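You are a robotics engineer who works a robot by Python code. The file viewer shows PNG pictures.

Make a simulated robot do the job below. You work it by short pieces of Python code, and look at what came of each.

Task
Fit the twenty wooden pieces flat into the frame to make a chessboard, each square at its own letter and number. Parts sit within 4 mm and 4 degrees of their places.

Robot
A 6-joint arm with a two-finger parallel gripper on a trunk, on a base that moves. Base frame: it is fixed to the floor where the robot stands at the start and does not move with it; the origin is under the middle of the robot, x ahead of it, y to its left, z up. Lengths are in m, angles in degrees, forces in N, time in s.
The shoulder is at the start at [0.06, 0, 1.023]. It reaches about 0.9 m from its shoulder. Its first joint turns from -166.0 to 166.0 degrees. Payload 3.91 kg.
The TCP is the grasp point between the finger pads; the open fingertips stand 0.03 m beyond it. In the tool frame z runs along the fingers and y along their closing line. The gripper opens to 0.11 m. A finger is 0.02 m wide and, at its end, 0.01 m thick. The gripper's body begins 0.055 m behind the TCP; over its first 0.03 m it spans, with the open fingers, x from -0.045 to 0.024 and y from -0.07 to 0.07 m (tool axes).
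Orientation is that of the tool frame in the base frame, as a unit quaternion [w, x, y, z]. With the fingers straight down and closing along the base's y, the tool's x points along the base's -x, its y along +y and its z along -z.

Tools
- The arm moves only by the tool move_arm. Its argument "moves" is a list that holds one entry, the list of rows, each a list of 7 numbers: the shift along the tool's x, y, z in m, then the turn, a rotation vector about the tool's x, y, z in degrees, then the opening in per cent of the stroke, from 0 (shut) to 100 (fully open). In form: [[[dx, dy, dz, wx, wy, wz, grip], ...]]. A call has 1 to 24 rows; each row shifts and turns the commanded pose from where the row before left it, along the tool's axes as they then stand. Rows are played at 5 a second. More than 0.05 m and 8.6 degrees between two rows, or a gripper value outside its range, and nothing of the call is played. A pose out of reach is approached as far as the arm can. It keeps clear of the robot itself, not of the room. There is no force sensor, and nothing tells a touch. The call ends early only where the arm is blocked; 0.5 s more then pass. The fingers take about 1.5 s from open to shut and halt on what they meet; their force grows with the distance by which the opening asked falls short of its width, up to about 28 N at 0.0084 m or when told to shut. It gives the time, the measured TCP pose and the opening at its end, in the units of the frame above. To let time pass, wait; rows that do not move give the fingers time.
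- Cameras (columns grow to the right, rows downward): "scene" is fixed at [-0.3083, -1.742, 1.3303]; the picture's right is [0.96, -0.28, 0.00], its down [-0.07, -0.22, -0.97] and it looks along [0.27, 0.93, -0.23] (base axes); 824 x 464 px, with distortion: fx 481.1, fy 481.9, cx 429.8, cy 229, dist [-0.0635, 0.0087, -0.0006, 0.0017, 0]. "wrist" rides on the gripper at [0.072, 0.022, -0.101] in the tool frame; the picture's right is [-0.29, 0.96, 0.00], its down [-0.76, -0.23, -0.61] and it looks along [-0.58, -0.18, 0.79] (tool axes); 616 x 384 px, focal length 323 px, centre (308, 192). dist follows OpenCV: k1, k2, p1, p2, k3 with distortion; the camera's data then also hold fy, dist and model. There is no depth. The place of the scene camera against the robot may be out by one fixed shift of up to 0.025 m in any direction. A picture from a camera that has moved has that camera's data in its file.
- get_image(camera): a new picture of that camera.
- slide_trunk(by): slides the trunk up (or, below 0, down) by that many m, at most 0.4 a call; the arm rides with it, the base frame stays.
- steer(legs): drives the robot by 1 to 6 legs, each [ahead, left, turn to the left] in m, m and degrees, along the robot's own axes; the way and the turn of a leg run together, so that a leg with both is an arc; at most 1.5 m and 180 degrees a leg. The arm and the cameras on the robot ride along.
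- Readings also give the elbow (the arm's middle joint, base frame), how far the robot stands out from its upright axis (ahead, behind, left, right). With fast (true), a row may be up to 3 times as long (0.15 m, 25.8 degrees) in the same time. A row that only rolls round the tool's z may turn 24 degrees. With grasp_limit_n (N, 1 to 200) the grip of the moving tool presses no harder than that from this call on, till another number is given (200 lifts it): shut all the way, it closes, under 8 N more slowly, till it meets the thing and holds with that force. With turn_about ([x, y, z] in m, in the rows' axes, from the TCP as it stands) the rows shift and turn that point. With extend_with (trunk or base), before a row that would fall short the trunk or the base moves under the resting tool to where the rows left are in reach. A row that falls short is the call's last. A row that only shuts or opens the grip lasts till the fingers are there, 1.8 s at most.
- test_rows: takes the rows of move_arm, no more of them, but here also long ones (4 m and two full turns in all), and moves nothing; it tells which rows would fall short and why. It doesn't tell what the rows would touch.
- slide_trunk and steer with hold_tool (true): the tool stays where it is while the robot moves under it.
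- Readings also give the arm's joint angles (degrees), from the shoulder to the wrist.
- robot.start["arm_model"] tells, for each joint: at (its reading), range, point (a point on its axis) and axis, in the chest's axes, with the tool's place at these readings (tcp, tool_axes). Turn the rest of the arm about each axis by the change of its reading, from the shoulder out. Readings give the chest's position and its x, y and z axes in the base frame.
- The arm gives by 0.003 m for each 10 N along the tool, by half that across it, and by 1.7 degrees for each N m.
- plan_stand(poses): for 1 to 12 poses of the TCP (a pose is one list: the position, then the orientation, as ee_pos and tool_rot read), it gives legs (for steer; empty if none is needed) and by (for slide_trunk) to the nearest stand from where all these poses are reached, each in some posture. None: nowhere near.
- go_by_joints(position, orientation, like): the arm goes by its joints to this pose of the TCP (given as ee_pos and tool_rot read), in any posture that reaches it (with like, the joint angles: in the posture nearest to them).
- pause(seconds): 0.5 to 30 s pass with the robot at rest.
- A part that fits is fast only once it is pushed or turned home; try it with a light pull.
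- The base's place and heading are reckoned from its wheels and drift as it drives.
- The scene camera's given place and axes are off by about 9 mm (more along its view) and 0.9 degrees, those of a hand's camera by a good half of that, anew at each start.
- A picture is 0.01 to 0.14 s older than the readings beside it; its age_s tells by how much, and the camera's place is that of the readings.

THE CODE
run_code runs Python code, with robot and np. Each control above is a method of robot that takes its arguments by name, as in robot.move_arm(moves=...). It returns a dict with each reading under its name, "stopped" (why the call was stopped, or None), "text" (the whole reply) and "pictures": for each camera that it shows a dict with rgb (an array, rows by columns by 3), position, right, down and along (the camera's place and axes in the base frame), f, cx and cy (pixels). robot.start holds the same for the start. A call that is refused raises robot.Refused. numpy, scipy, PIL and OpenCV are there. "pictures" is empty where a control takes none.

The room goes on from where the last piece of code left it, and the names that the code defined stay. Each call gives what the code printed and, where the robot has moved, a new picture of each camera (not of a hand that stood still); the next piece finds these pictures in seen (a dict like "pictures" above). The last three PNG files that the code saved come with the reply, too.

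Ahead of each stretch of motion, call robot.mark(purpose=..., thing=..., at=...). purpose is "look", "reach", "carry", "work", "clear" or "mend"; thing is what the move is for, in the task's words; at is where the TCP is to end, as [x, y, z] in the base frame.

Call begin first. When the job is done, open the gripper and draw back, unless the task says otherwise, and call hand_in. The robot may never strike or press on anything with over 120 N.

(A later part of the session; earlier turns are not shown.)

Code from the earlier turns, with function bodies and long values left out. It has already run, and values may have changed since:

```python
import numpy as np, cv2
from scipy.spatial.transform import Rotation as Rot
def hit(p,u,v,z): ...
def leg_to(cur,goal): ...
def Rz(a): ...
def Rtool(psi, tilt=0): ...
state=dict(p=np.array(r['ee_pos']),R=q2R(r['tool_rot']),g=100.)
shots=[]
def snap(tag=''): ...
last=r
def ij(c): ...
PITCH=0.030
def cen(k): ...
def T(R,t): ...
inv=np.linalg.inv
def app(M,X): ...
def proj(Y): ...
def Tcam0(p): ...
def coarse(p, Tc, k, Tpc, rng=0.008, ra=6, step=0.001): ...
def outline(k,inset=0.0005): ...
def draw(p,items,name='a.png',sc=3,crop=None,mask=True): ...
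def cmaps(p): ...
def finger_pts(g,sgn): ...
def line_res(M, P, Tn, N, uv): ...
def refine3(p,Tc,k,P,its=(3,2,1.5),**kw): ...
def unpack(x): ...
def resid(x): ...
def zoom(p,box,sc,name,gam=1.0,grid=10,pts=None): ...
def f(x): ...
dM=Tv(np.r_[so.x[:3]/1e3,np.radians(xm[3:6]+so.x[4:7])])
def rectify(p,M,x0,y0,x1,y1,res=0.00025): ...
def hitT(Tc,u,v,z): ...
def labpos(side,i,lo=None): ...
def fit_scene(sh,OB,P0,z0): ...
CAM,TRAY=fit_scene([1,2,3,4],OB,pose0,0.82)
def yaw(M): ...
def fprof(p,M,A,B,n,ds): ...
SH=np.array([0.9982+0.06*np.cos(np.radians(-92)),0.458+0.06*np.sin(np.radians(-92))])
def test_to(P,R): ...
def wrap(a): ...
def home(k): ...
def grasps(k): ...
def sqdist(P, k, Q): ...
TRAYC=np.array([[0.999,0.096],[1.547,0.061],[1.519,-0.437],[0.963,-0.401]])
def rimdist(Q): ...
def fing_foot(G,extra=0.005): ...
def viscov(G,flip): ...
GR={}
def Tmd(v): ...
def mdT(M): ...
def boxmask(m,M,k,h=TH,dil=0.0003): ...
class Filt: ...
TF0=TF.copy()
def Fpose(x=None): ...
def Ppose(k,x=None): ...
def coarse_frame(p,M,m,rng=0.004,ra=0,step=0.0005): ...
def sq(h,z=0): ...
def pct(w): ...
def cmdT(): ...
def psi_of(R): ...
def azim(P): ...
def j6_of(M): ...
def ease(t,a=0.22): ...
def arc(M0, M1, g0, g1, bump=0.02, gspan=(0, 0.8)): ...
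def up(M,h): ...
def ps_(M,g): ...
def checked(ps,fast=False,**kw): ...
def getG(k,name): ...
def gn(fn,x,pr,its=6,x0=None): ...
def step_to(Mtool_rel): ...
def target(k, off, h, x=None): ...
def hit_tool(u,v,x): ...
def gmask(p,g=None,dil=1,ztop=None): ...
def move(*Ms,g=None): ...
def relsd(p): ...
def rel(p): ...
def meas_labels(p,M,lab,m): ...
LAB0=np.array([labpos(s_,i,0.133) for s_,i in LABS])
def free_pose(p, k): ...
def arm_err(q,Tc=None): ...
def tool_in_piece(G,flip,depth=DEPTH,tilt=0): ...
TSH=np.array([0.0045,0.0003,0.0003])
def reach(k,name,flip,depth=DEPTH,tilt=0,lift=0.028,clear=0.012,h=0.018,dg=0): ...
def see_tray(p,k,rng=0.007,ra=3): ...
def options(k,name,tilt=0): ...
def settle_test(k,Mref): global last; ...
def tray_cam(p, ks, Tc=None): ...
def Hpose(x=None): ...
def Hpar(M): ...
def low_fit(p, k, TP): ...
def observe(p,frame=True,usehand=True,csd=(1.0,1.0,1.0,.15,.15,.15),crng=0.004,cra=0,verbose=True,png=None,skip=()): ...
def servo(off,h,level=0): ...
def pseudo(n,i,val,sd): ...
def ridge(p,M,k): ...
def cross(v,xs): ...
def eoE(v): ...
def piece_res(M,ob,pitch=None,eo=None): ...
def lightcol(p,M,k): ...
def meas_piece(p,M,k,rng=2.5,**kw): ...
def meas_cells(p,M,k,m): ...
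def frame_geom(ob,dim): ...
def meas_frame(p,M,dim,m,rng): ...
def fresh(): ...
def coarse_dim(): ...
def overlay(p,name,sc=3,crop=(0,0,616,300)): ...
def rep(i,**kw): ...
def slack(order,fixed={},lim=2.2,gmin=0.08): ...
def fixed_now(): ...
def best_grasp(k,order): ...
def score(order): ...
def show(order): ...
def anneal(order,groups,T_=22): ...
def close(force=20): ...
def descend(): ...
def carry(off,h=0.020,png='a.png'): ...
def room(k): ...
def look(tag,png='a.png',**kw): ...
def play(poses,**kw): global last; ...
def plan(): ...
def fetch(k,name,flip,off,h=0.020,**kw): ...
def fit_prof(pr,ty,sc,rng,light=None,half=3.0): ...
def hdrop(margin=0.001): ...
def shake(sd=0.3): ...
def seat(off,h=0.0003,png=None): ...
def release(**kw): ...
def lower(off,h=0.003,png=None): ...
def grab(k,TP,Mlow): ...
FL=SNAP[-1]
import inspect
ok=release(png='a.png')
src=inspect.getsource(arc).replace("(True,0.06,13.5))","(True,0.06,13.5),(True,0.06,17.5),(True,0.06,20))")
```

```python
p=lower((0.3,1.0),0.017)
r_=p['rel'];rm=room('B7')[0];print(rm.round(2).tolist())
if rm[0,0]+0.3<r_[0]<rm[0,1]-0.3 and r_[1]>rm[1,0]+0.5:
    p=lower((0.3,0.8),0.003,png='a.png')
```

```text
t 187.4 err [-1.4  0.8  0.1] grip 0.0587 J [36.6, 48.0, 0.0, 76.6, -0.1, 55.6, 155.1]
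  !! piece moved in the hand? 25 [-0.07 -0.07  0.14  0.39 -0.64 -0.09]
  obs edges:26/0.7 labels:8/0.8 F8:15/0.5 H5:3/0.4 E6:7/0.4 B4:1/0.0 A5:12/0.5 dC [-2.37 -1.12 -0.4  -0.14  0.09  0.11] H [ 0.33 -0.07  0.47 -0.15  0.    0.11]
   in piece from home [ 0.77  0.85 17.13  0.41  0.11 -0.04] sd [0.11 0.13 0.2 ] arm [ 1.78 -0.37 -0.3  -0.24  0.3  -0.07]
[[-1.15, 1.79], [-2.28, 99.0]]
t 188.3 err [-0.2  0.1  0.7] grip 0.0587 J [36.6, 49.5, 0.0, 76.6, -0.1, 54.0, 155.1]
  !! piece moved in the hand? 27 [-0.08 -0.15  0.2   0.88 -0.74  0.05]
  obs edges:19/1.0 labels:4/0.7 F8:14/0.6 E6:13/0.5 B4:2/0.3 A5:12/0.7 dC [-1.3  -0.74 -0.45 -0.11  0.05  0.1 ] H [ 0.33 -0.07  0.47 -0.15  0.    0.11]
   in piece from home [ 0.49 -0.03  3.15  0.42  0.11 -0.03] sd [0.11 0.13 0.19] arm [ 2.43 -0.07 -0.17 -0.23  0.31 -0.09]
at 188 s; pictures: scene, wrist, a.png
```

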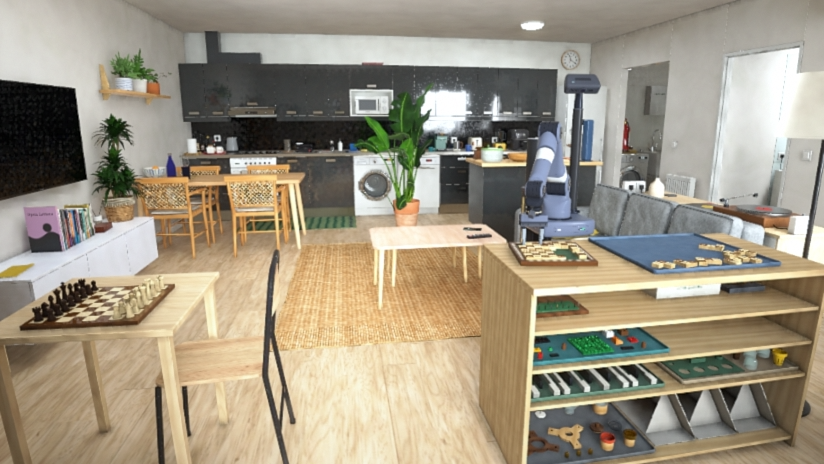

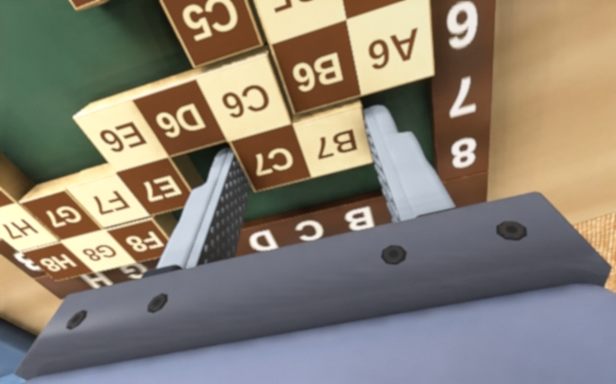

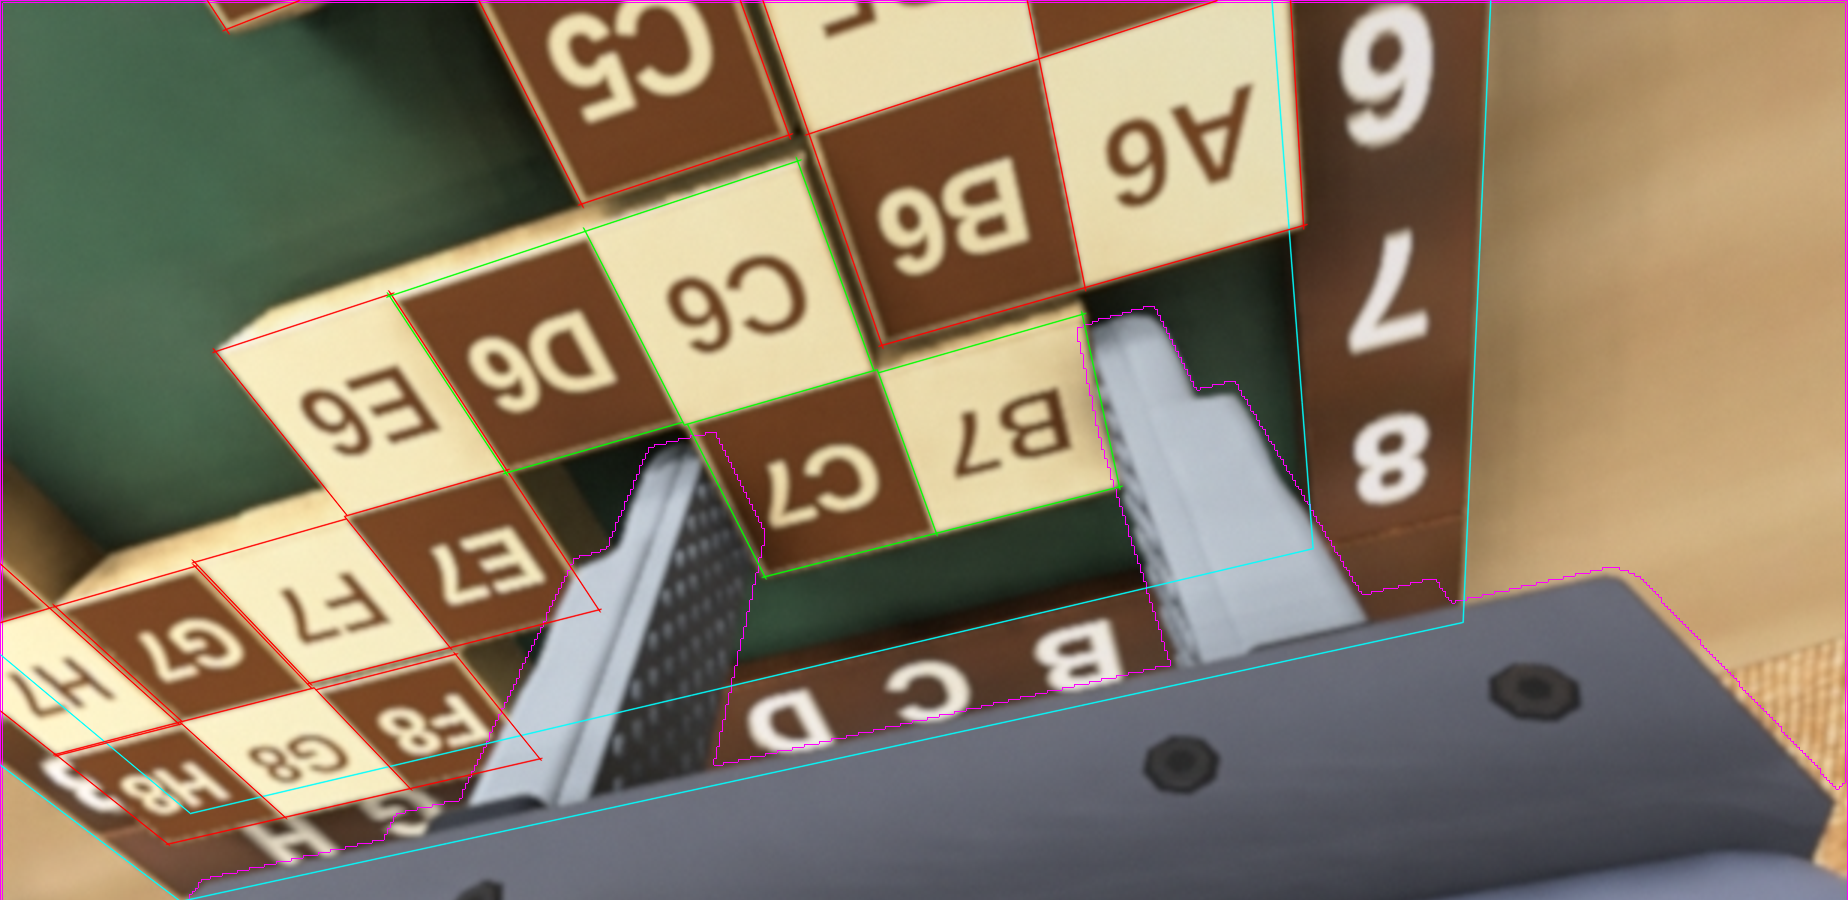

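```python
p=seat((-1.0,-0.7),0.0002)
if abs(p['rel'][2])<1.2 and np.abs(p['rel'][:2]).max()<2.2:
    print(release(png='a.png'))
```

```text
t 189.0 err [ 0.1 -1.1  1.2] grip 0.0587 J [36.7, 50.0, 0.0, 76.5, -0.1, 53.7, 154.9]
  obs edges:16/0.9 labels:4/0.4 F8:16/0.7 E6:14/0.9 B4:2/0.2 A5:11/0.6 dC [ 0.42  0.02 -0.   -0.13  0.01  0.09] H [ 0.33 -0.07  0.47 -0.15  0.    0.11]
   down piece from home [-0.72 -0.33  0.04  0.34  0.09  0.07] sd [0.12 0.17 0.21] arm [ 2.01  0.06 -0.4  -0.18  0.24 -0.01]
t 189.6 err [-1.6 -1.8  1.3] grip 0.0667 J [36.7, 50.0, 0.0, 76.3, -0.1, 53.9, 155.0]
  obs edges:16/0.7 labels:2/1.1 F8:13/0.7 E6:11/0.3 B4:4/0.1 A5:13/0.5 B7:23/0.6 dC [-0.84 -0.81 -0.12 -0.05  0.06 -0.04] 
  laid B7 [-0.85 -0.35 -0.05] free fit [-0.83 -0.36 -0.04  0.3  -0.29 -0.03] sd z,tilt [0.16 0.38 0.28] 27 0.22 zp [7.96] arm [ 2.47  0.01  0.03 -0.2   0.28 -0.06]
  all {'F8': [0.8, 1.1, -0.1], 'H5': [1.0, 1.4, 0.2], 'A1': [-1.0, -0.9, -0.3], 'C1': [-0.4, -0.9, 0.1], 'B2': [1.3, -1.2, -0.1], 'D2': [0.8, -1.2, -0.2], 'A3': [-0.4, -0.3, 0.0], 'H2': [0.0, -0.7, -0.0], 'E6': [1.3, 0.5, -0.1], 'B4': [0.9, -1.4, -0.3], 'A5': [-0.5, -1.2, -0.5], 'B7': [-0.8, -0.3, -0.0]} [120.04 146.08   6.49   1.03]
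True
at 190 s; pictures: scene, wrist, a.png
```

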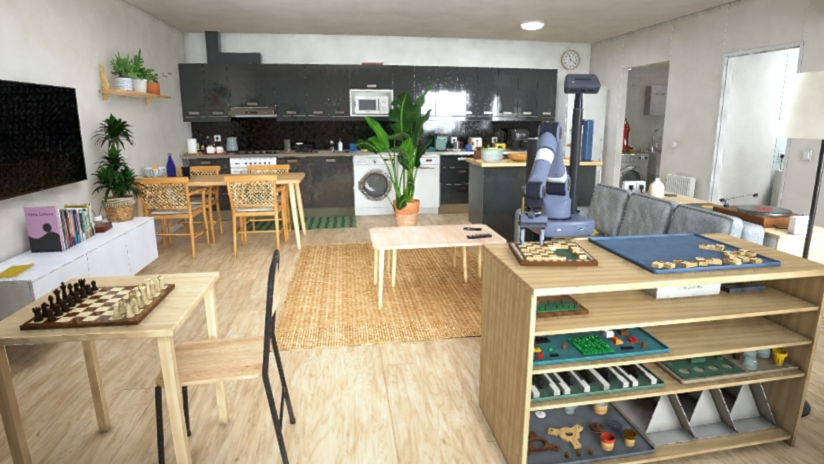

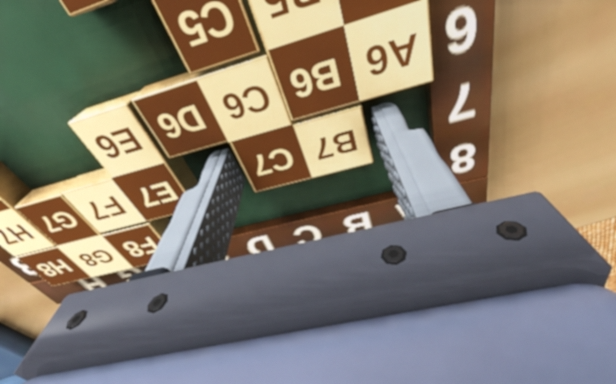

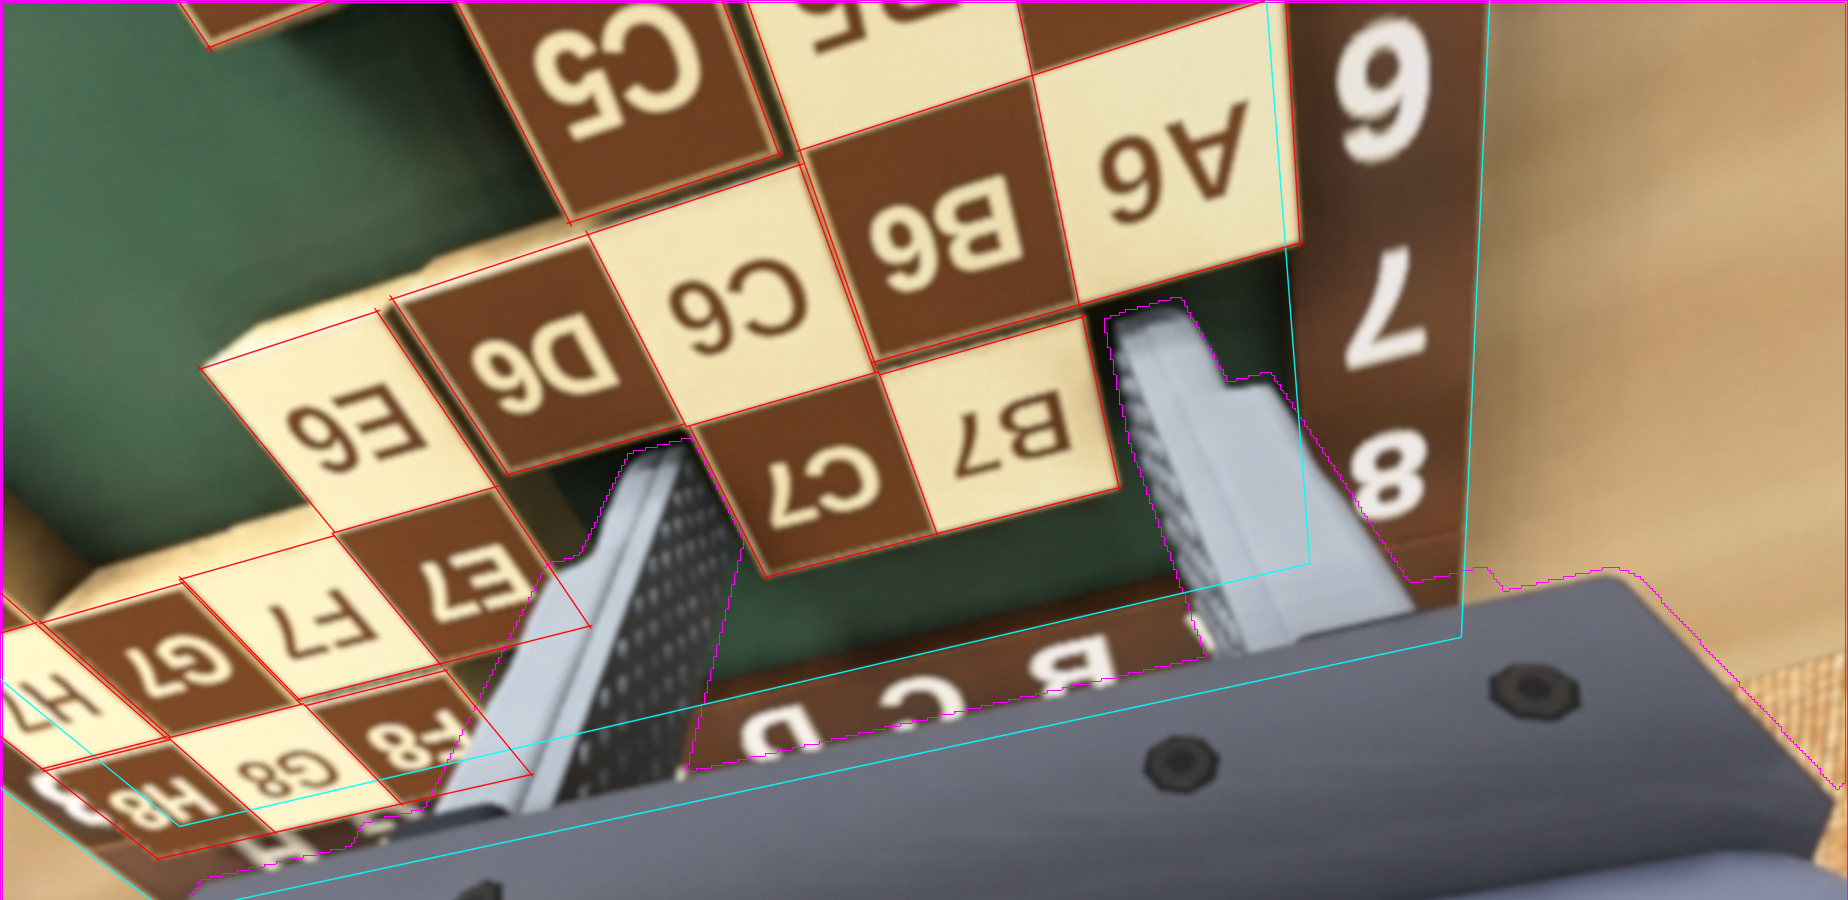

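```python
SH_old=SH.copy();SH[:]=(0.65,-0.695)
for k,n in (('D7','x:D7'),('A7','x:A7'),('D7','y:D7+D8'),('A7','y:A7+A8')):
    for t in (0,8,-8):
        try: print(t,end=' ');options(k,n,t)
        except Exception as e: print(k,n,e)
SH[:]=SH_old
for k in ('D7','A7'):
    print(k,[ (g['name'] if 'name' in g else None,{a:g[a] for a in g if a not in('name','g','vis')}) for g in (GR[k].values() if isinstance(GR[k],dict) else GR[k])])
print(cmdT().round(3),last['robot x, y, heading'],last['chest position'])
```

```text
0 D7 x:D7 flip 0 j6 now 11 pick 23 place 8 wrist dist 0.514 0.688 vis 5 0.77
D7 x:D7 flip 1 j6 now 11 pick -157 place -172 wrist dist 0.514 0.688 vis 13 0.13
8 D7 x:D7 flip 0 j6 now 11 pick 23 place 8 wrist dist 0.484 0.655 vis 5 0.77
D7 x:D7 flip 1 j6 now 11 pick -158 place -172 wrist dist 0.544 0.720 vis 13 0.13
-8 D7 x:D7 flip 0 j6 now 11 pick 22 place 8 wrist dist 0.544 0.720 vis 5 0.77
D7 x:D7 flip 1 j6 now 11 pick -157 place -172 wrist dist 0.484 0.655 vis 13 0.13
0 A7 x:A7 flip 0 j6 now 11 pick -29 place 15 wrist dist 0.654 0.706 vis 6 0.49
A7 x:A7 flip 1 j6 now 11 pick 151 place -165 wrist dist 0.654 0.706 vis 16 0.10
8 A7 x:A7 flip 0 j6 now 11 pick -29 place 15 wrist dist 0.626 0.674 vis 6 0.49
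A7 x:A7 flip 1 j6 now 11 pick 151 place -165 wrist dist 0.683 0.737 vis 16 0.10
-8 A7 x:A7 flip 0 j6 now 11 pick -29 place 15 wrist dist 0.683 0.737 vis 6 0.49
A7 x:A7 flip 1 j6 now 11 pick 151 place -165 wrist dist 0.626 0.674 vis 16 0.10
0 D7 y:D7+D8 flip 0 j6 now 11 pick 112 place 98 wrist dist 0.528 0.703 vis 13 0.45
D7 y:D7+D8 flip 1 j6 now 11 pick -68 place -82 wrist dist 0.528 0.703 vis 15 0.15
8 D7 y:D7+D8 flip 0 j6 now 11 pick 112 place 98 wrist dist 0.541 0.708 vis 13 0.45
D7 y:D7+D8 flip 1 j6 now 11 pick -68 place -83 wrist dist 0.516 0.699 vis 15 0.15
-8 D7 y:D7+D8 flip 0 j6 now 11 pick 112 place 97 wrist dist 0.516 0.699 vis 13 0.45
D7 y:D7+D8 flip 1 j6 now 11 pick -68 place -82 wrist dist 0.541 0.708 vis 15 0.15
0 A7 y:A7+A8 flip 0 j6 now 11 pick 61 place 105 wrist dist 0.668 0.720 vis 13 0.46
A7 y:A7+A8 flip 1 j6 now 11 pick -119 place -75 wrist dist 0.668 0.720 vis 17 0.12
8 A7 y:A7+A8 flip 0 j6 now 11 pick 62 place 105 wrist dist 0.653 0.729 vis 13 0.46
A7 y:A7+A8 flip 1 j6 now 11 pick -119 place -75 wrist dist 0.684 0.713 vis 17 0.12
-8 A7 y:A7+A8 flip 0 j6 now 11 pick 61 place 105 wrist dist 0.684 0.713 vis 13 0.46
A7 y:A7+A8 flip 1 j6 now 11 pick -118 place -75 wrist dist 0.653 0.729 vis 17 0.12
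D7 [('x:D7', {'k': 'D7', 'ax': 0, 'w': 0.028999999999999998, 'bl': {'B7', 'E6'}, 'near': {'H5': np.float64(0.10795571546578331), 'F4': np.float64(0.07424814430721365), 'B4': np.float64(0.08101095194630241)}, 'rim': np.float64(0.02237637427608), 'd': {'B': (np.float64(0.741097362256646), np.float64(0.49347957187875396)), 'F1': (np.float64(0.3738662657282779), np.float64(0.7518090209342443)), 'F2': (np.float64(0.5031272864185653), np.float64(0.6863926130762827))}}), ('x:D8+E8', {'k': 'D7', 'ax': 0, 'w': 0.059, 'bl': {'F8', 'A7'}, 'near': {'H5': np.float64(0.07795895264842452), 'F4': np.float64(0.03846297259102231), 'B4': np.float64(0.06988104077613494)}, 'rim': np.float64(0.007875579764013551), 'd': {'B': (np.float64(0.7463130916622378), np.float64(0.4601451905920233)), 'F1': (np.float64(0.37499812500399415), np.float64(0.768777435106416)), 'F2': (np.float64(0.5251752545859706), np.float64(0.714110817940537))}}), ('y:D7+D8', {'k': 'D7', 'ax': 1, 'w': 0.059, 'bl': {'B7'}, 'near': {'H5': np.float64(0.05995204201354992), 'F4': np.float64(0.03014611522280257), 'B4': np.float64(0.08765147632533311)}, 'rim': np.float64(0.012865861549417195), 'd': {'B': (np.float64(0.7363759247757223), np.float64(0.47945086298513817)), 'F1': (np.float64(0.3806647656224099), np.float64(0.7642703877315538)), 'F2': (np.float64(0.5168911030537003), np.float64(0.7012319225000524))}}), ('y:E8', {'k': 'D7', 'ax': 1, 'w': 0.028999999999999998, 'bl': {'E6'}, 'near': {'H5': np.float64(0.07276748608738971), 'F4': np.float64(0.0236489394631047), 'B4': np.float64(0.11575718806756931)}, 'rim': np.float64(0.017583844724512247), 'd': {'B': (np.float64(0.7607185791986769), np.float64(0.45523952011791535)), 'F1': (np.float64(0.3622317553582254), np.float64(0.7609440467531287)), 'F2': (np.float64(0.5200022476544166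), np.float64(0.7124541540470195))}})]
A7 [('x:A7', {'k': 'A7', 'ax': 0, 'w': 0.028999999999999998, 'bl': {'B7'}, 'near': {'B7': np.float64(0.10884373942617823), 'H5': np.float64(0.04331380768635236), 'F4': np.float64(0.0045920245266943705), 'F1': np.float64(0.07364762347382256)}, 'rim': np.float64(0.027914301281113343), 'd': {'B': (np.float64(0.7855928970371521), np.float64(0.5316159726233931)), 'F1': (np.float64(0.4196194345507818), np.float64(0.8057693333682667)), 'F2': (np.float64(0.6418845401390249), np.float64(0.7053118823405568))}}), ('x:A8+B8+C8', {'k': 'A7', 'ax': 0, 'w': 0.089, 'bl': {'D7'}, 'near': {'B7': np.float64(0.08348691460154149), 'H5': np.float64(0.01498473244387631), 'F4': np.float64(0.027336766600924236), 'F1': np.float64(0.00682508904924038)}, 'rim': np.float64(0.028426841380886483), 'd': {'B': (np.float64(0.7870242809265645), np.float64(0.49085280396863146)), 'F1': (np.float64(0.4516110589362326), np.float64(0.8109767302010961)), 'F2': (np.float64(0.6826860513218599), np.float64(0.7269944660751867))}}), ('y:A7+A8', {'k': 'A7', 'ax': 1, 'w': 0.059, 'bl': {'A5'}, 'near': {'B7': np.float64(0.05940819711797518), 'H5': np.float64(0.019704560629092763), 'F4': np.float64(0.010817445775864482), 'F1': np.float64(0.07900246914731565)}, 'rim': np.float64(0.018994000077628644), 'd': {'B': (np.float64(0.7751318559501161), np.float64(0.5186198844084863)), 'F1': (np.float64(0.4346099422139276), np.float64(0.8174084904146601)), 'F2': (np.float64(0.6550960300663731), np.float64(0.7197612390357035))}}), ('y:B8', {'k': 'A7', 'ax': 1, 'w': 0.028999999999999998, 'bl': {'B7'}, 'near': {'B7': np.float64(0.05974650974049066), 'H5': np.float64(0.04970452635702167), 'F4': np.float64(0.050107233688571916), 'F1': np.float64(0.04901598011137408)}, 'rim': np.float64(0.03271754039068202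), 'd': {'B': (np.float64(0.7870242809265645), np.float64(0.49085280396863146)), 'F1': (np.float64(0.4516110589362326), np.float64(0.8109767302010961)), 'F2': (np.float64(0.6826860513218599), np.float64(0.7269944660751867))}}), ('y:C8', {'k': 'A7', 'ax': 1, 'w': 0.028999999999999998, 'bl': {'B7'}, 'near': {'B7': np.float64(0.06993268227558266), 'H5': np.float64(0.07970451788428384), 'F4': np.float64(0.07653497115801537), 'F1': np.float64(0.019072034007537646)}, 'rim': np.float64(0.019506540177401787), 'd': {'B': (np.float64(0.8097294913697006), np.float64(0.47739430627973395)), 'F1': (np.float64(0.4555918822996537), np.float64(0.793515880148669)), 'F2': (np.float64(0.6979861280791394), np.float64(0.7209329208340043))}}), ('y:B8+C8', {'k': 'A7', 'ax': 1, 'w': 0.028999999999999998, 'bl': {'B7'}, 'near': {'B7': np.float64(0.06328596004023379), 'H5': np.float64(0.06470452113856491), 'F4': np.float64(0.06292192256312343), 'F1': np.float64(0.03403166751323901)}, 'rim': np.float64(0.026112040284041932), 'd': {'B': (np.float64(0.7983166877755374), np.float64(0.4839379086371392)), 'F1': (np.float64(0.45335775705884135), np.float64(0.8021535728823309)), 'F2': (np.float64(0.6902155024556975), np.float64(0.7238146275277236))}})]
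[[-0.235 -0.972  0.001  0.677]
 [-0.972  0.235  0.001  0.002]
 [-0.002 -0.001 -1.     0.851]
 [ 0.     0.     0.     1.   ]] [0.9982, 0.458, -92.0] [0.9986, 0.4602, 1.0238]
at 190 s; pictures: none, as the robot has not moved
```

```python
bx,by,bh=last['robot x, y, heading'];hd=np.radians(bh)
M0=cmdT();M1=T(Rtool(bh),[bx+0.42*np.cos(hd),by+0.42*np.sin(hd),1.02])
robot.mark(purpose='clear',thing='wooden piece B7-C7-C6-D6',at=M1[:3,3].round(4).tolist())
ps,fast=arc(up(M0,0.028),M1,state['g'],pct(0.029+0.012),bump=0.015,gspan=(0.2,0.8))
checked([ps_(up(M0,0.008),state['g']),ps_(up(M0,0.028),state['g'])]+ps,fast)
p_tr=snap('travel back');p_tr['cmd']=cmdT()
print(last['stands out'],last['elbow'])
def after_drive(r):
    global last
    last=r;q=r['tool_rot'];state.update(p=np.array(r['ee_pos'],float),R=Rot.from_quat([q[1],q[2],q[3],q[0]]).as_matrix())
    x,y,h=r['robot x, y, heading'];SH[:]=(x+0.06*np.cos(np.radians(h)),y+0.06*np.sin(np.radians(h)))
    print('t',r['time'],'stopped',r['stopped'],'base',r['robot x, y, heading'],'ee',r['ee_pos'],'J',r['joint angles'])
L=leg_to(last['robot x, y, heading'],[0.12,0.30,5]);print(L)
robot.mark(purpose='reach',thing='wooden piece D7-D8-E8, from the front of the shelf',at=[0.54,0.337,1.02])
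after_drive(robot.steer(legs=[L]))
```

```text
t 194.8 err [-0.5  0.  -1.4] grip 0.042 J [0.2, 14.9, 0.0, 98.0, -0.2, 67.0, -0.1]
[0.468, 0.296, 0.296, 0.296] [0.9969, 0.3387, 1.383]
[-0.5970542216179868, -0.8127661782945292, 97.0]
t 200.1 stopped None base [0.1143, 0.3193, 1.0] ee [0.5351, 0.3238, 1.0188] J [0.2, 14.9, 0.0, 98.0, -0.2, 67.0, -0.1]
at 200 s; pictures: scene, wrist
```

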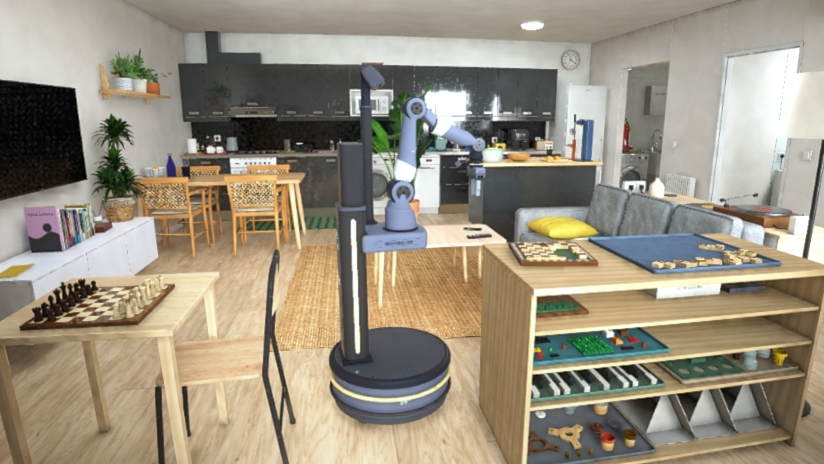

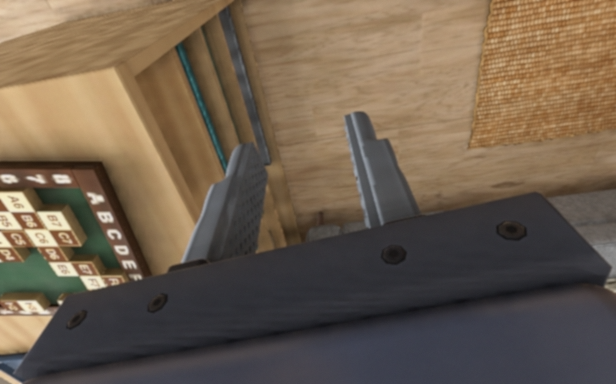

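```python
p=snap('drive1');p['cmd']=cmdT()
def ground(p,u,v,z,Tc=None):
    Tc=Tcam0(p)@dM if Tc is None else Tc
    from scipy.optimize import least_squares
    f=lambda X:proj(app(inv(Tc),np.array([X[0],X[1],z])))-np.array([u,v])
    d=Tc[:3,:3]@np.array([(u-308)/323,(v-192)/323,1]);X0=Tc[:3,3]+d*(z-Tc[2,3])/d[2]
    return least_squares(f,X0[:2]).x
print('corner',ground(p,121,64,0.803),'end edge',ground(p,0,88,0.803),'back edge',ground(p,195,220,0.803))
print('frame NW',ground(p,101,162,0.819),'model',app(Fpose(),np.array([-0.146,0.146,0])))
print('frame N edge',ground(p,151,274,0.819),'W edge',ground(p,0,162,0.819))
S_=seen['scene']
for n,(u,v) in dict(chair_foot=(292,423),chair2=(285,464),base_front=(390,423)).items(): print(n,hit(S_,u,v,0).round(3))
print(hit(S_,330,372,0.2).round(3),hit(S_,452,372,0.2).round(3),hit(S_,483,246,0.803).round(3),hit(S_,523,281,0.803).round(3))
```

```text
corner [0.50025899 0.15242956] end edge [0.48688973 0.02340605] back edge [0.70017892 0.12402524]
frame NW [0.58204487 0.07752492] model [0.60978748 0.08955935 0.81851524]
frame N edge [0.765844   0.02302052] W edge [ 0.55124206 -0.02820259]
chair_foot [-0.38  0.21  0.  ]
chair2 [-0.412 -0.055  0.   ]
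base_front [0.043 0.095 0.   ]
[-0.196  0.259  0.2  ] [0.337 0.108 0.2  ] [0.439 0.033 0.803] [ 0.4   -0.403  0.803]
at 200 s; pictures: none, as the robot has not moved
```

```python
cur=last['robot x, y, heading'];C_=[0.015,-0.49,cur[2]];E_=[0.575,-0.873,83.5]
L=[leg_to(cur,C_),leg_to(C_,E_)];L[1][2]*=1.03;print(L)
robot.mark(purpose='reach',thing='wooden piece D7-D8-E8, from the front of the shelf',at=[0.622,-0.456,1.02])
after_drive(robot.steer(legs=L))
p=snap('drive2');p['cmd']=cmdT()
from PIL import Image
Image.fromarray(p['rgb']).resize((1848,1152),Image.BICUBIC).save('a.png')
```

```text
[[-0.1134091086587232, -0.8074437157308451, 0.0], [0.1714365375275655, -0.7206942458264748, 84.97500000000001]]
t 208.2 stopped None base [0.5763, -0.8753, 84.1] ee [0.6235, -0.4538, 1.0189] J [0.2, 14.9, 0.0, 98.0, -0.2, 67.0, -0.1]
at 208 s; pictures: scene, wrist, a.png
```

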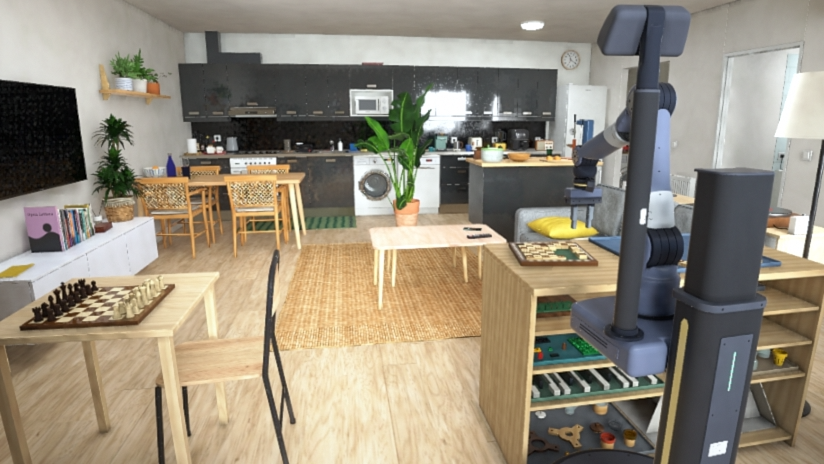

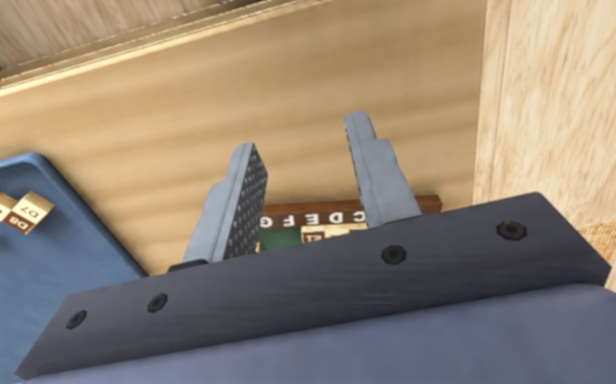

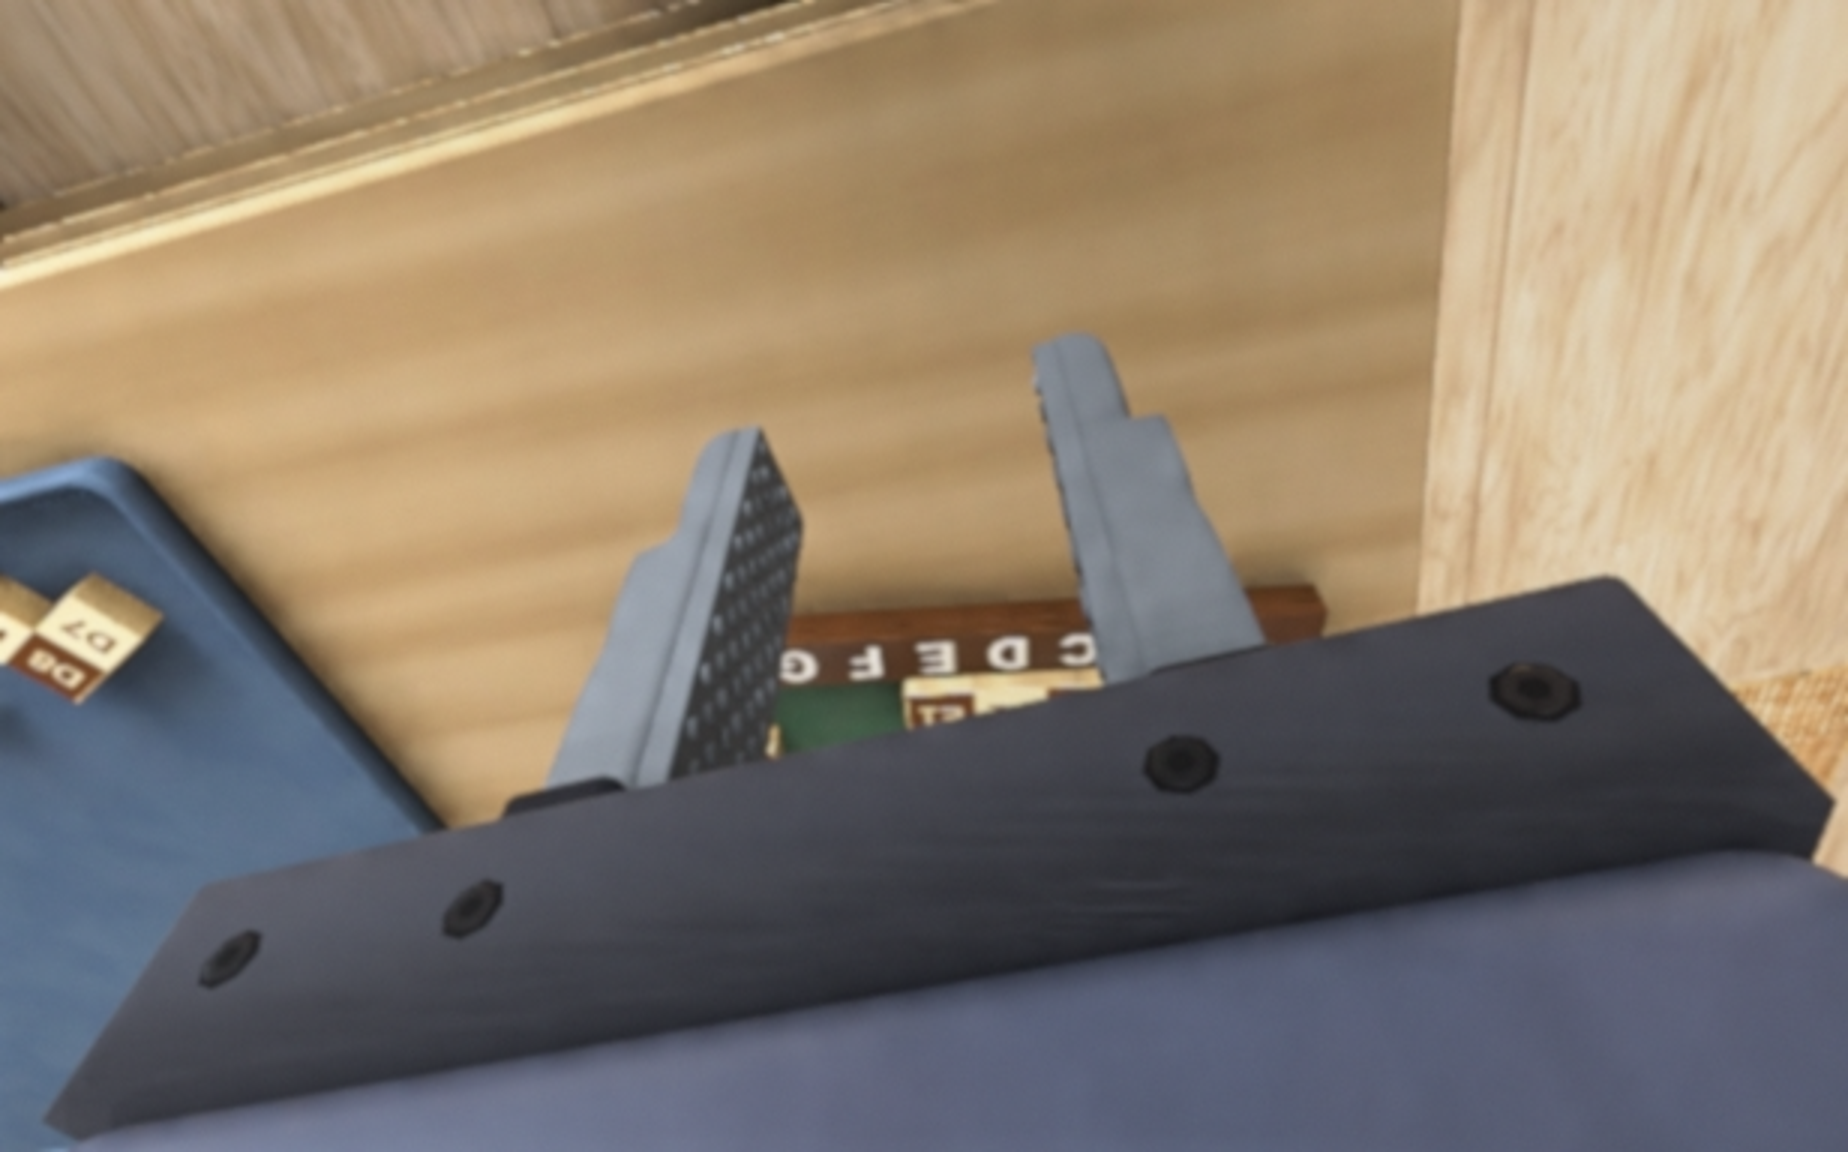

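```python
g3=lambda u,v,z:ground(p,(u-1)/3,(v-1)/3,z)
E1=np.array([g3(0,288,0.803),g3(300,192,0.803),g3(500,135,0.803),g3(990,0,0.803)]);print('top edge',E1.round(4))
print('outer bright',np.array([g3(0,266,0.795),g3(500,116,0.795)]).round(4))
print('foot z=.03',np.array([g3(0,212,0.03),g3(330,116,0.03),g3(650,8,0.03)]).round(4))
print('left end',g3(1461,0,0.803),g3(1420,600,0.803))
print('labels',[g3(u,v,0.8185).round(4) for u,v in((1008,653),(937,657),(867,661))])
print('model ',[app(Fpose(),np.array([x,-0.133,0]))[:2].round(4) for x in(-0.015,0.015,0.045)])
print('D7 cell',g3(95,632,0.8204),'D8',g3(55,668,0.8204),'model',[app(T(np.eye(3),TSH)@TRAY['D7'],np.r_[(np.array(ij(c))-cen('D7'))*PITCH,0])[:2].round(4) for c in('D7','D8')])
print(LAB0[:16].round(4))
print(last['chest position'],last['robot x, y, heading'])
```

```text
top edge [[ 0.921  -0.5347]
 [ 0.8055 -0.5184]
 [ 0.7367 -0.5069]
 [ 0.586  -0.4806]]
outer bright [[ 0.9222 -0.5402]
 [ 0.7369 -0.511 ]]
foot z=.03 [[ 1.6443 -0.6234]
 [ 1.242  -0.5547]
 [ 0.8841 -0.5056]]
left end [ 0.46269594 -0.4272001 ] [ 0.49812792 -0.20345286]
labels [array([ 0.6644, -0.2587]), array([ 0.6925, -0.2685]), array([ 0.7204, -0.2783])]
model  [array([ 0.6705, -0.2126]), array([ 0.6996, -0.2198]), array([ 0.7288, -0.2269])]
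D7 cell [ 1.00021547 -0.42003065] D8 [ 1.0327103  -0.41262464] model [array([ 1.0237, -0.3424]), array([ 1.0518, -0.3318])]
[[-0.105  0.133]
 [-0.075  0.133]
 [-0.045  0.133]
 [-0.015  0.133]
 [ 0.015  0.133]
 [ 0.045  0.133]
 [ 0.075  0.133]
 [ 0.105  0.133]
 [-0.105 -0.133]
 [-0.075 -0.133]
 [-0.045 -0.133]
 [-0.015 -0.133]
 [ 0.015 -0.133]
 [ 0.045 -0.133]
 [ 0.075 -0.133]
 [ 0.105 -0.133]]
[0.5758, -0.8723, 1.0227] [0.5763, -0.8753, 84.1]
at 208 s; pictures: none, as the robot has not moved
```

```python
def remap(W):
    global TF0,TRAYC
    TF0=W@TF0
    for k in TRAY: TRAY[k]=W@TRAY[k]
    try: TRAYC=np.array([app(W,np.r_[c[:2],0.8])[:2] for c in TRAYC])
    except Exception as e: print('TRAYC',e)
def rigid(a,old,new): return T(np.eye(3),[*new,0])@T(Rz(a),[0,0,0])@T(np.eye(3),[-old[0],-old[1],0])
for k in TRAY: TRAY[k]=T(np.eye(3),[TSH[0],TSH[1],0])@TRAY[k]
TSH[:2]=0
remap(rigid(-5.6,(0.6996,-0.2198),(0.6925,-0.2685)))
robot.mark(purpose='reach',thing='wooden piece D7-D8-E8, from the front of the shelf',at=[0.635,-0.384,1.02])
after_drive(robot.steer(legs=[[0.070,-0.004,0]]))
p=snap('front F2');p['cmd']=cmdT()
FL.noise('F',[8,8,2,.25,.25,1.2])
observe(p,crng=0.012,cra=2,png='a.png')
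print(FL.g('F').round(2),Fpose().round(4),yaw(Fpose()))
```

```text
t 209.5 stopped None base [0.5877, -0.8033, 83.3] ee [0.6355, -0.3842, 1.0183] J [0.2, 14.9, 0.0, 98.0, -0.2, 67.0, -0.1]
  obs edges:7/0.2 C1:13/0.9 D2:12/0.6 dC [-0.01 -0.05  0.   -0.03 -0.01 -0.01] 
[-1.43  2.96 -1.36 -0.06  0.12 -0.12] [[ 0.944   0.3298  0.0023  0.7228]
 [-0.3298  0.944   0.0003 -0.1355]
 [-0.0021 -0.0011  1.      0.8183]
 [ 0.      0.      0.      1.    ]] -19.258989620901385
at 209 s; pictures: scene, wrist, a.png
```

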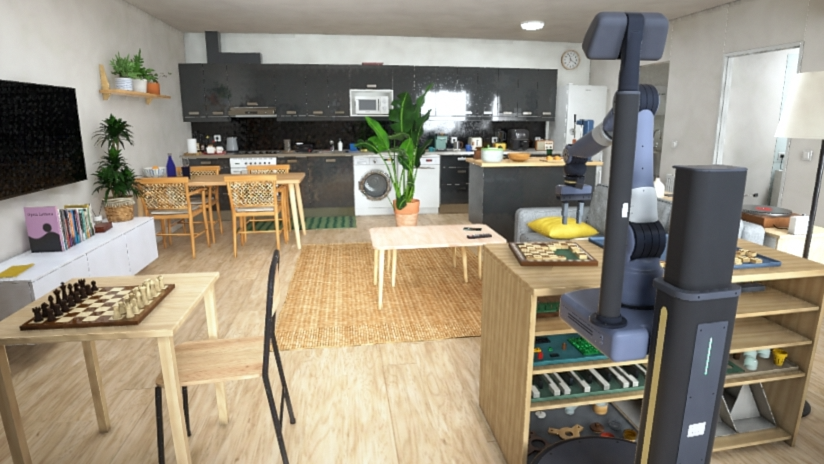

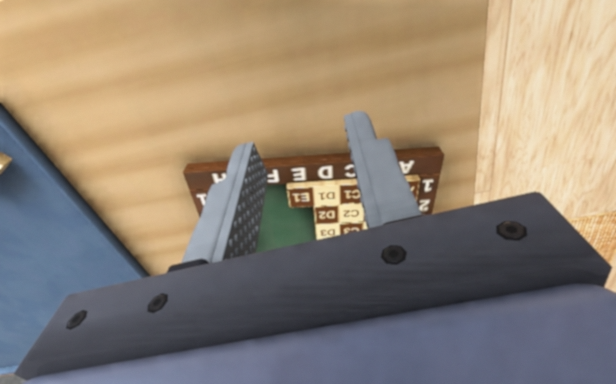

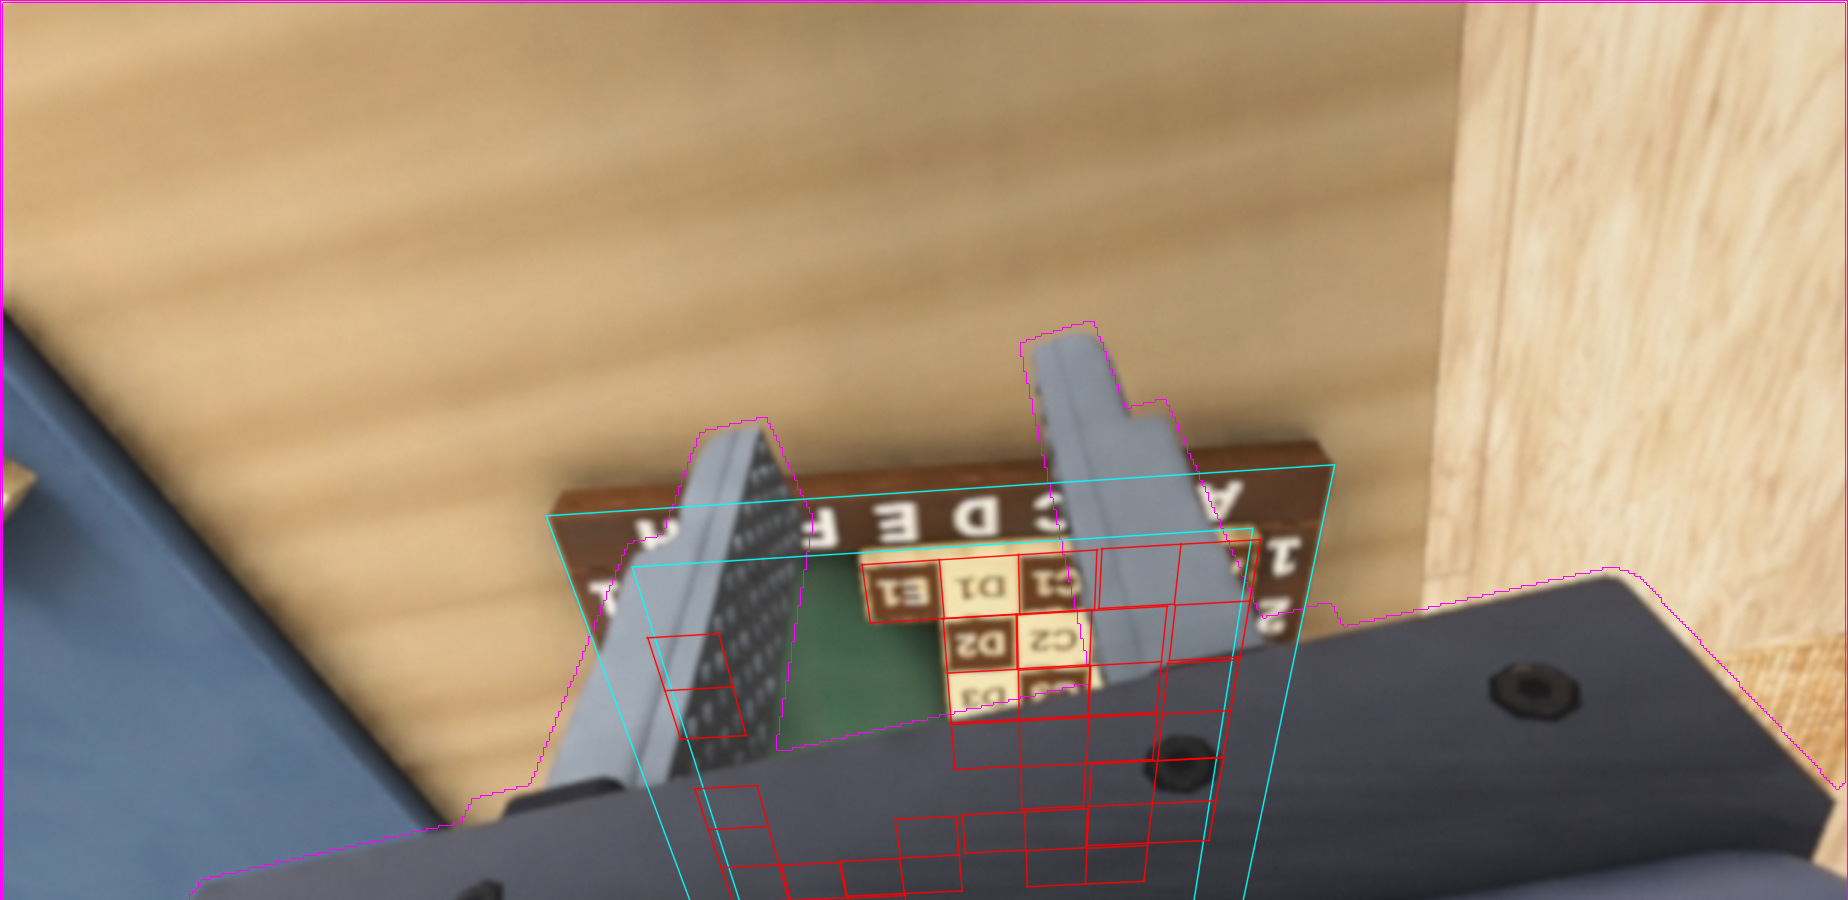

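```python
p2=[s for s in shots if s['tag']=='drive2'][0]
try:
    M=see_tray(p2,'D7',rng=0.008,ra=3);print((Tcam0(p2)@dM@M).round(4))
except Exception as e: print('ERR',e)
print(TRAY['D7'].round(4),TSH,SH)
for k,n,ts in (('D7','x:D7',(5,6,7)),('A7','x:A7',(8,9,10))):
    for t in ts: print(t,end=' ');options(k,n,t)
print(np.array(last['chest position']),robot.start['arm_model'])
```

```text
tray D7 score 0.80 vis 0.77 n 11 rms 0.10 world shift [-1.   1.5  0.9] 0.3
[[ 0.2646  0.9643 -0.0007  1.024 ]
 [-0.9644  0.2646 -0.0005 -0.4251]
 [-0.0003  0.0008  1.      0.8213]
 [ 0.      0.      0.      1.    ]]
[[ 0.2602  0.9655  0.      1.025 ]
 [-0.9655  0.2602  0.     -0.4266]
 [ 0.      0.      1.      0.8204]
 [ 0.      0.      0.      1.    ]] [0.     0.     0.0003] [ 0.59470024 -0.74370976]
5 D7 x:D7 flip 0 j6 now 0 pick 23 place 8 wrist dist 0.501 0.678 vis 5 0.77
D7 x:D7 flip 1 j6 now 0 pick -157 place -172 wrist dist 0.539 0.718 vis 13 0.13
6 D7 x:D7 flip 0 j6 now 0 pick 23 place 8 wrist dist 0.497 0.674 vis 5 0.77
D7 x:D7 flip 1 j6 now 0 pick -157 place -172 wrist dist 0.542 0.722 vis 13 0.13
7 D7 x:D7 flip 0 j6 now 0 pick 23 place 8 wrist dist 0.494 0.670 vis 5 0.77
D7 x:D7 flip 1 j6 now 0 pick -157 place -172 wrist dist 0.546 0.726 vis 13 0.13
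8 A7 x:A7 flip 0 j6 now 0 pick -29 place 15 wrist dist 0.631 0.684 vis 6 0.49
A7 x:A7 flip 1 j6 now 0 pick 151 place -165 wrist dist 0.688 0.747 vis 16 0.10
9 A7 x:A7 flip 0 j6 now 0 pick -29 place 15 wrist dist 0.627 0.680 vis 6 0.49
A7 x:A7 flip 1 j6 now 0 pick 151 place -165 wrist dist 0.692 0.751 vis 16 0.10
10 A7 x:A7 flip 0 j6 now 0 pick -29 place 15 wrist dist 0.624 0.676 vis 6 0.49
A7 x:A7 flip 1 j6 now 0 pick 151 place -165 wrist dist 0.695 0.755 vis 16 0.10
[ 0.5868 -0.8033  1.0233] {'at': [52.76, 16.73, 0.0, 79.24, -0.05, 84.08, -52.89], 'range': [[-164.0, 164.0], [-84.0, 118.0], [0.0, 0.0], [2.0, 152.0], [-164.0, 164.0], [-115.0, 115.0], [-172.0, 172.0]], 'point': [[0.0598, 0.0002, -0.1655], [0.0598, 0.0002, 0.0002], [0.0788, -0.0248, 0.1048], [0.1058, -0.0603, 0.3574], [0.1686, -0.1429, 0.3164], [0.3061, -0.3239, 0.2927], [0.306, -0.3239, 0.2227]], 'axis': [[0.0002, -0.0002, -1.0], [0.7961, 0.6051, 0.0], [0.0, 0.0, 0.0], [0.7961, 0.6051, 0.0], [0.6019, -0.7918, -0.1038], [0.7961, 0.6052, -0.0007], [-0.001, 0.0001, -1.0]], 'slides': [False, False, False, False, False, False, False], 'tcp': [0.3059, -0.3238, 0.0877], 'tool_axes': [[-1.0, -0.0023, 0.001], [-0.0023, 1.0, 0.0001], [-0.001, 0.0001, -1.0]]}
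at 209 s; pictures: none, as the robot has not moved
```

```python
TSH[:]=(-0.0015,0.002,0.0003)
p=reach('D7','x:D7',0,depth=0.0058,tilt=6,lift=0)
overlay(p,'a.png')
```

```text
t 212.8 err [-0.3  1.8  2.2] grip 0.042 J [43.8, 46.4, 0.0, 79.2, -3.4, 48.8, 26.8]
  tray D7 score 0.94 vis 0.84 n 17 rms 0.21 world shift [2.3 2.7 0.2] 0.1
Traceback (most recent call last):
  File "code96", line 3, in <module>
    overlay(p,'a.png')
    ~~~~~~~^^^^^^^^^^^
  File "code52", line 44, in overlay
    a,b=FL.g('dim')[:2]/1e3;it=[(p['MF'],sq(a),(0,255,255)),(p['MF'],sq(b),(0,255,255))]+[(p['MF']@Ppose(k),outline(k),(255,0,0)) for k in placed]
                                 ~^^^^^^
KeyError: 'MF'
at 213 s; pictures: scene, wrist
```

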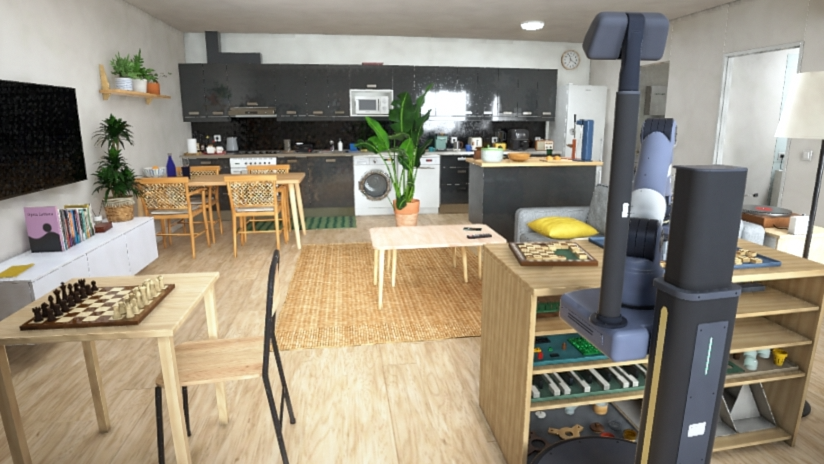

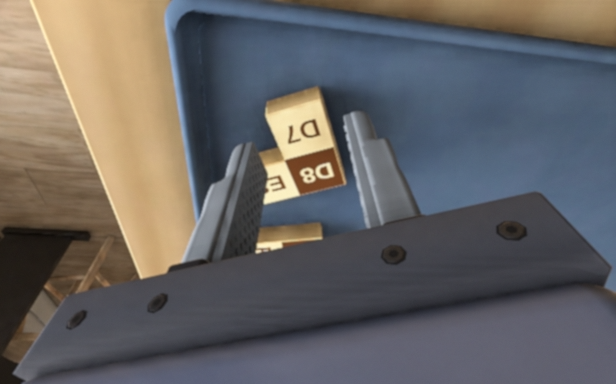

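```python
_=descend();_=close()
FL.noise('F',[2,2,1,.15,.15,.3])
p=carry((0.0,2.5),0.021);print(room('D7')[0].round(2).tolist(),hdrop())
```

```text
t 213.8 err [-0.2  2.7  0.4] grip 0.042 J [44.3, 49.5, 0.0, 79.0, -3.5, 45.8, 26.5]
  low n 12 rms 0.33 tool-frame error [-0.39  0.96 -1.47 -0.    0.06  0.02]
t 215.0 err [-0.2  2.2  0.8] grip 0.0287 J [44.3, 49.5, 0.0, 79.1, -3.5, 45.9, 26.4]
  obs held:4/1.6  H [-0.64 -0.21 -0.94 -0.35  0.09 -0.06]
t 219.2 err [0.3 1.2 1.3] grip 0.0287 J [4.9, 75.7, 0.0, 20.3, -0.9, 78.0, 8.4]
  obs held:6/0.8 edges:34/0.5 labels:6/0.6 F8:13/0.5 H5:15/1.1 E6:11/0.8 A5:3/0.7 B7:20/0.5 dC [ 0.14 -0.31  0.17  0.02  0.02  0.03] H [-0.74 -0.18 -0.93 -0.43  0.05 -0.1 ]
   hover piece from home [-1.97  3.43 21.8   0.04  0.38 -0.09] sd [0.14 0.24 0.25] arm [ 1.31  0.57  1.7   0.03 -0.07 -0.12]
[[-1.62, 1.63], [-0.47, 0.7]] 0.00773157309346995
at 219 s; pictures: scene, wrist, a.png
```

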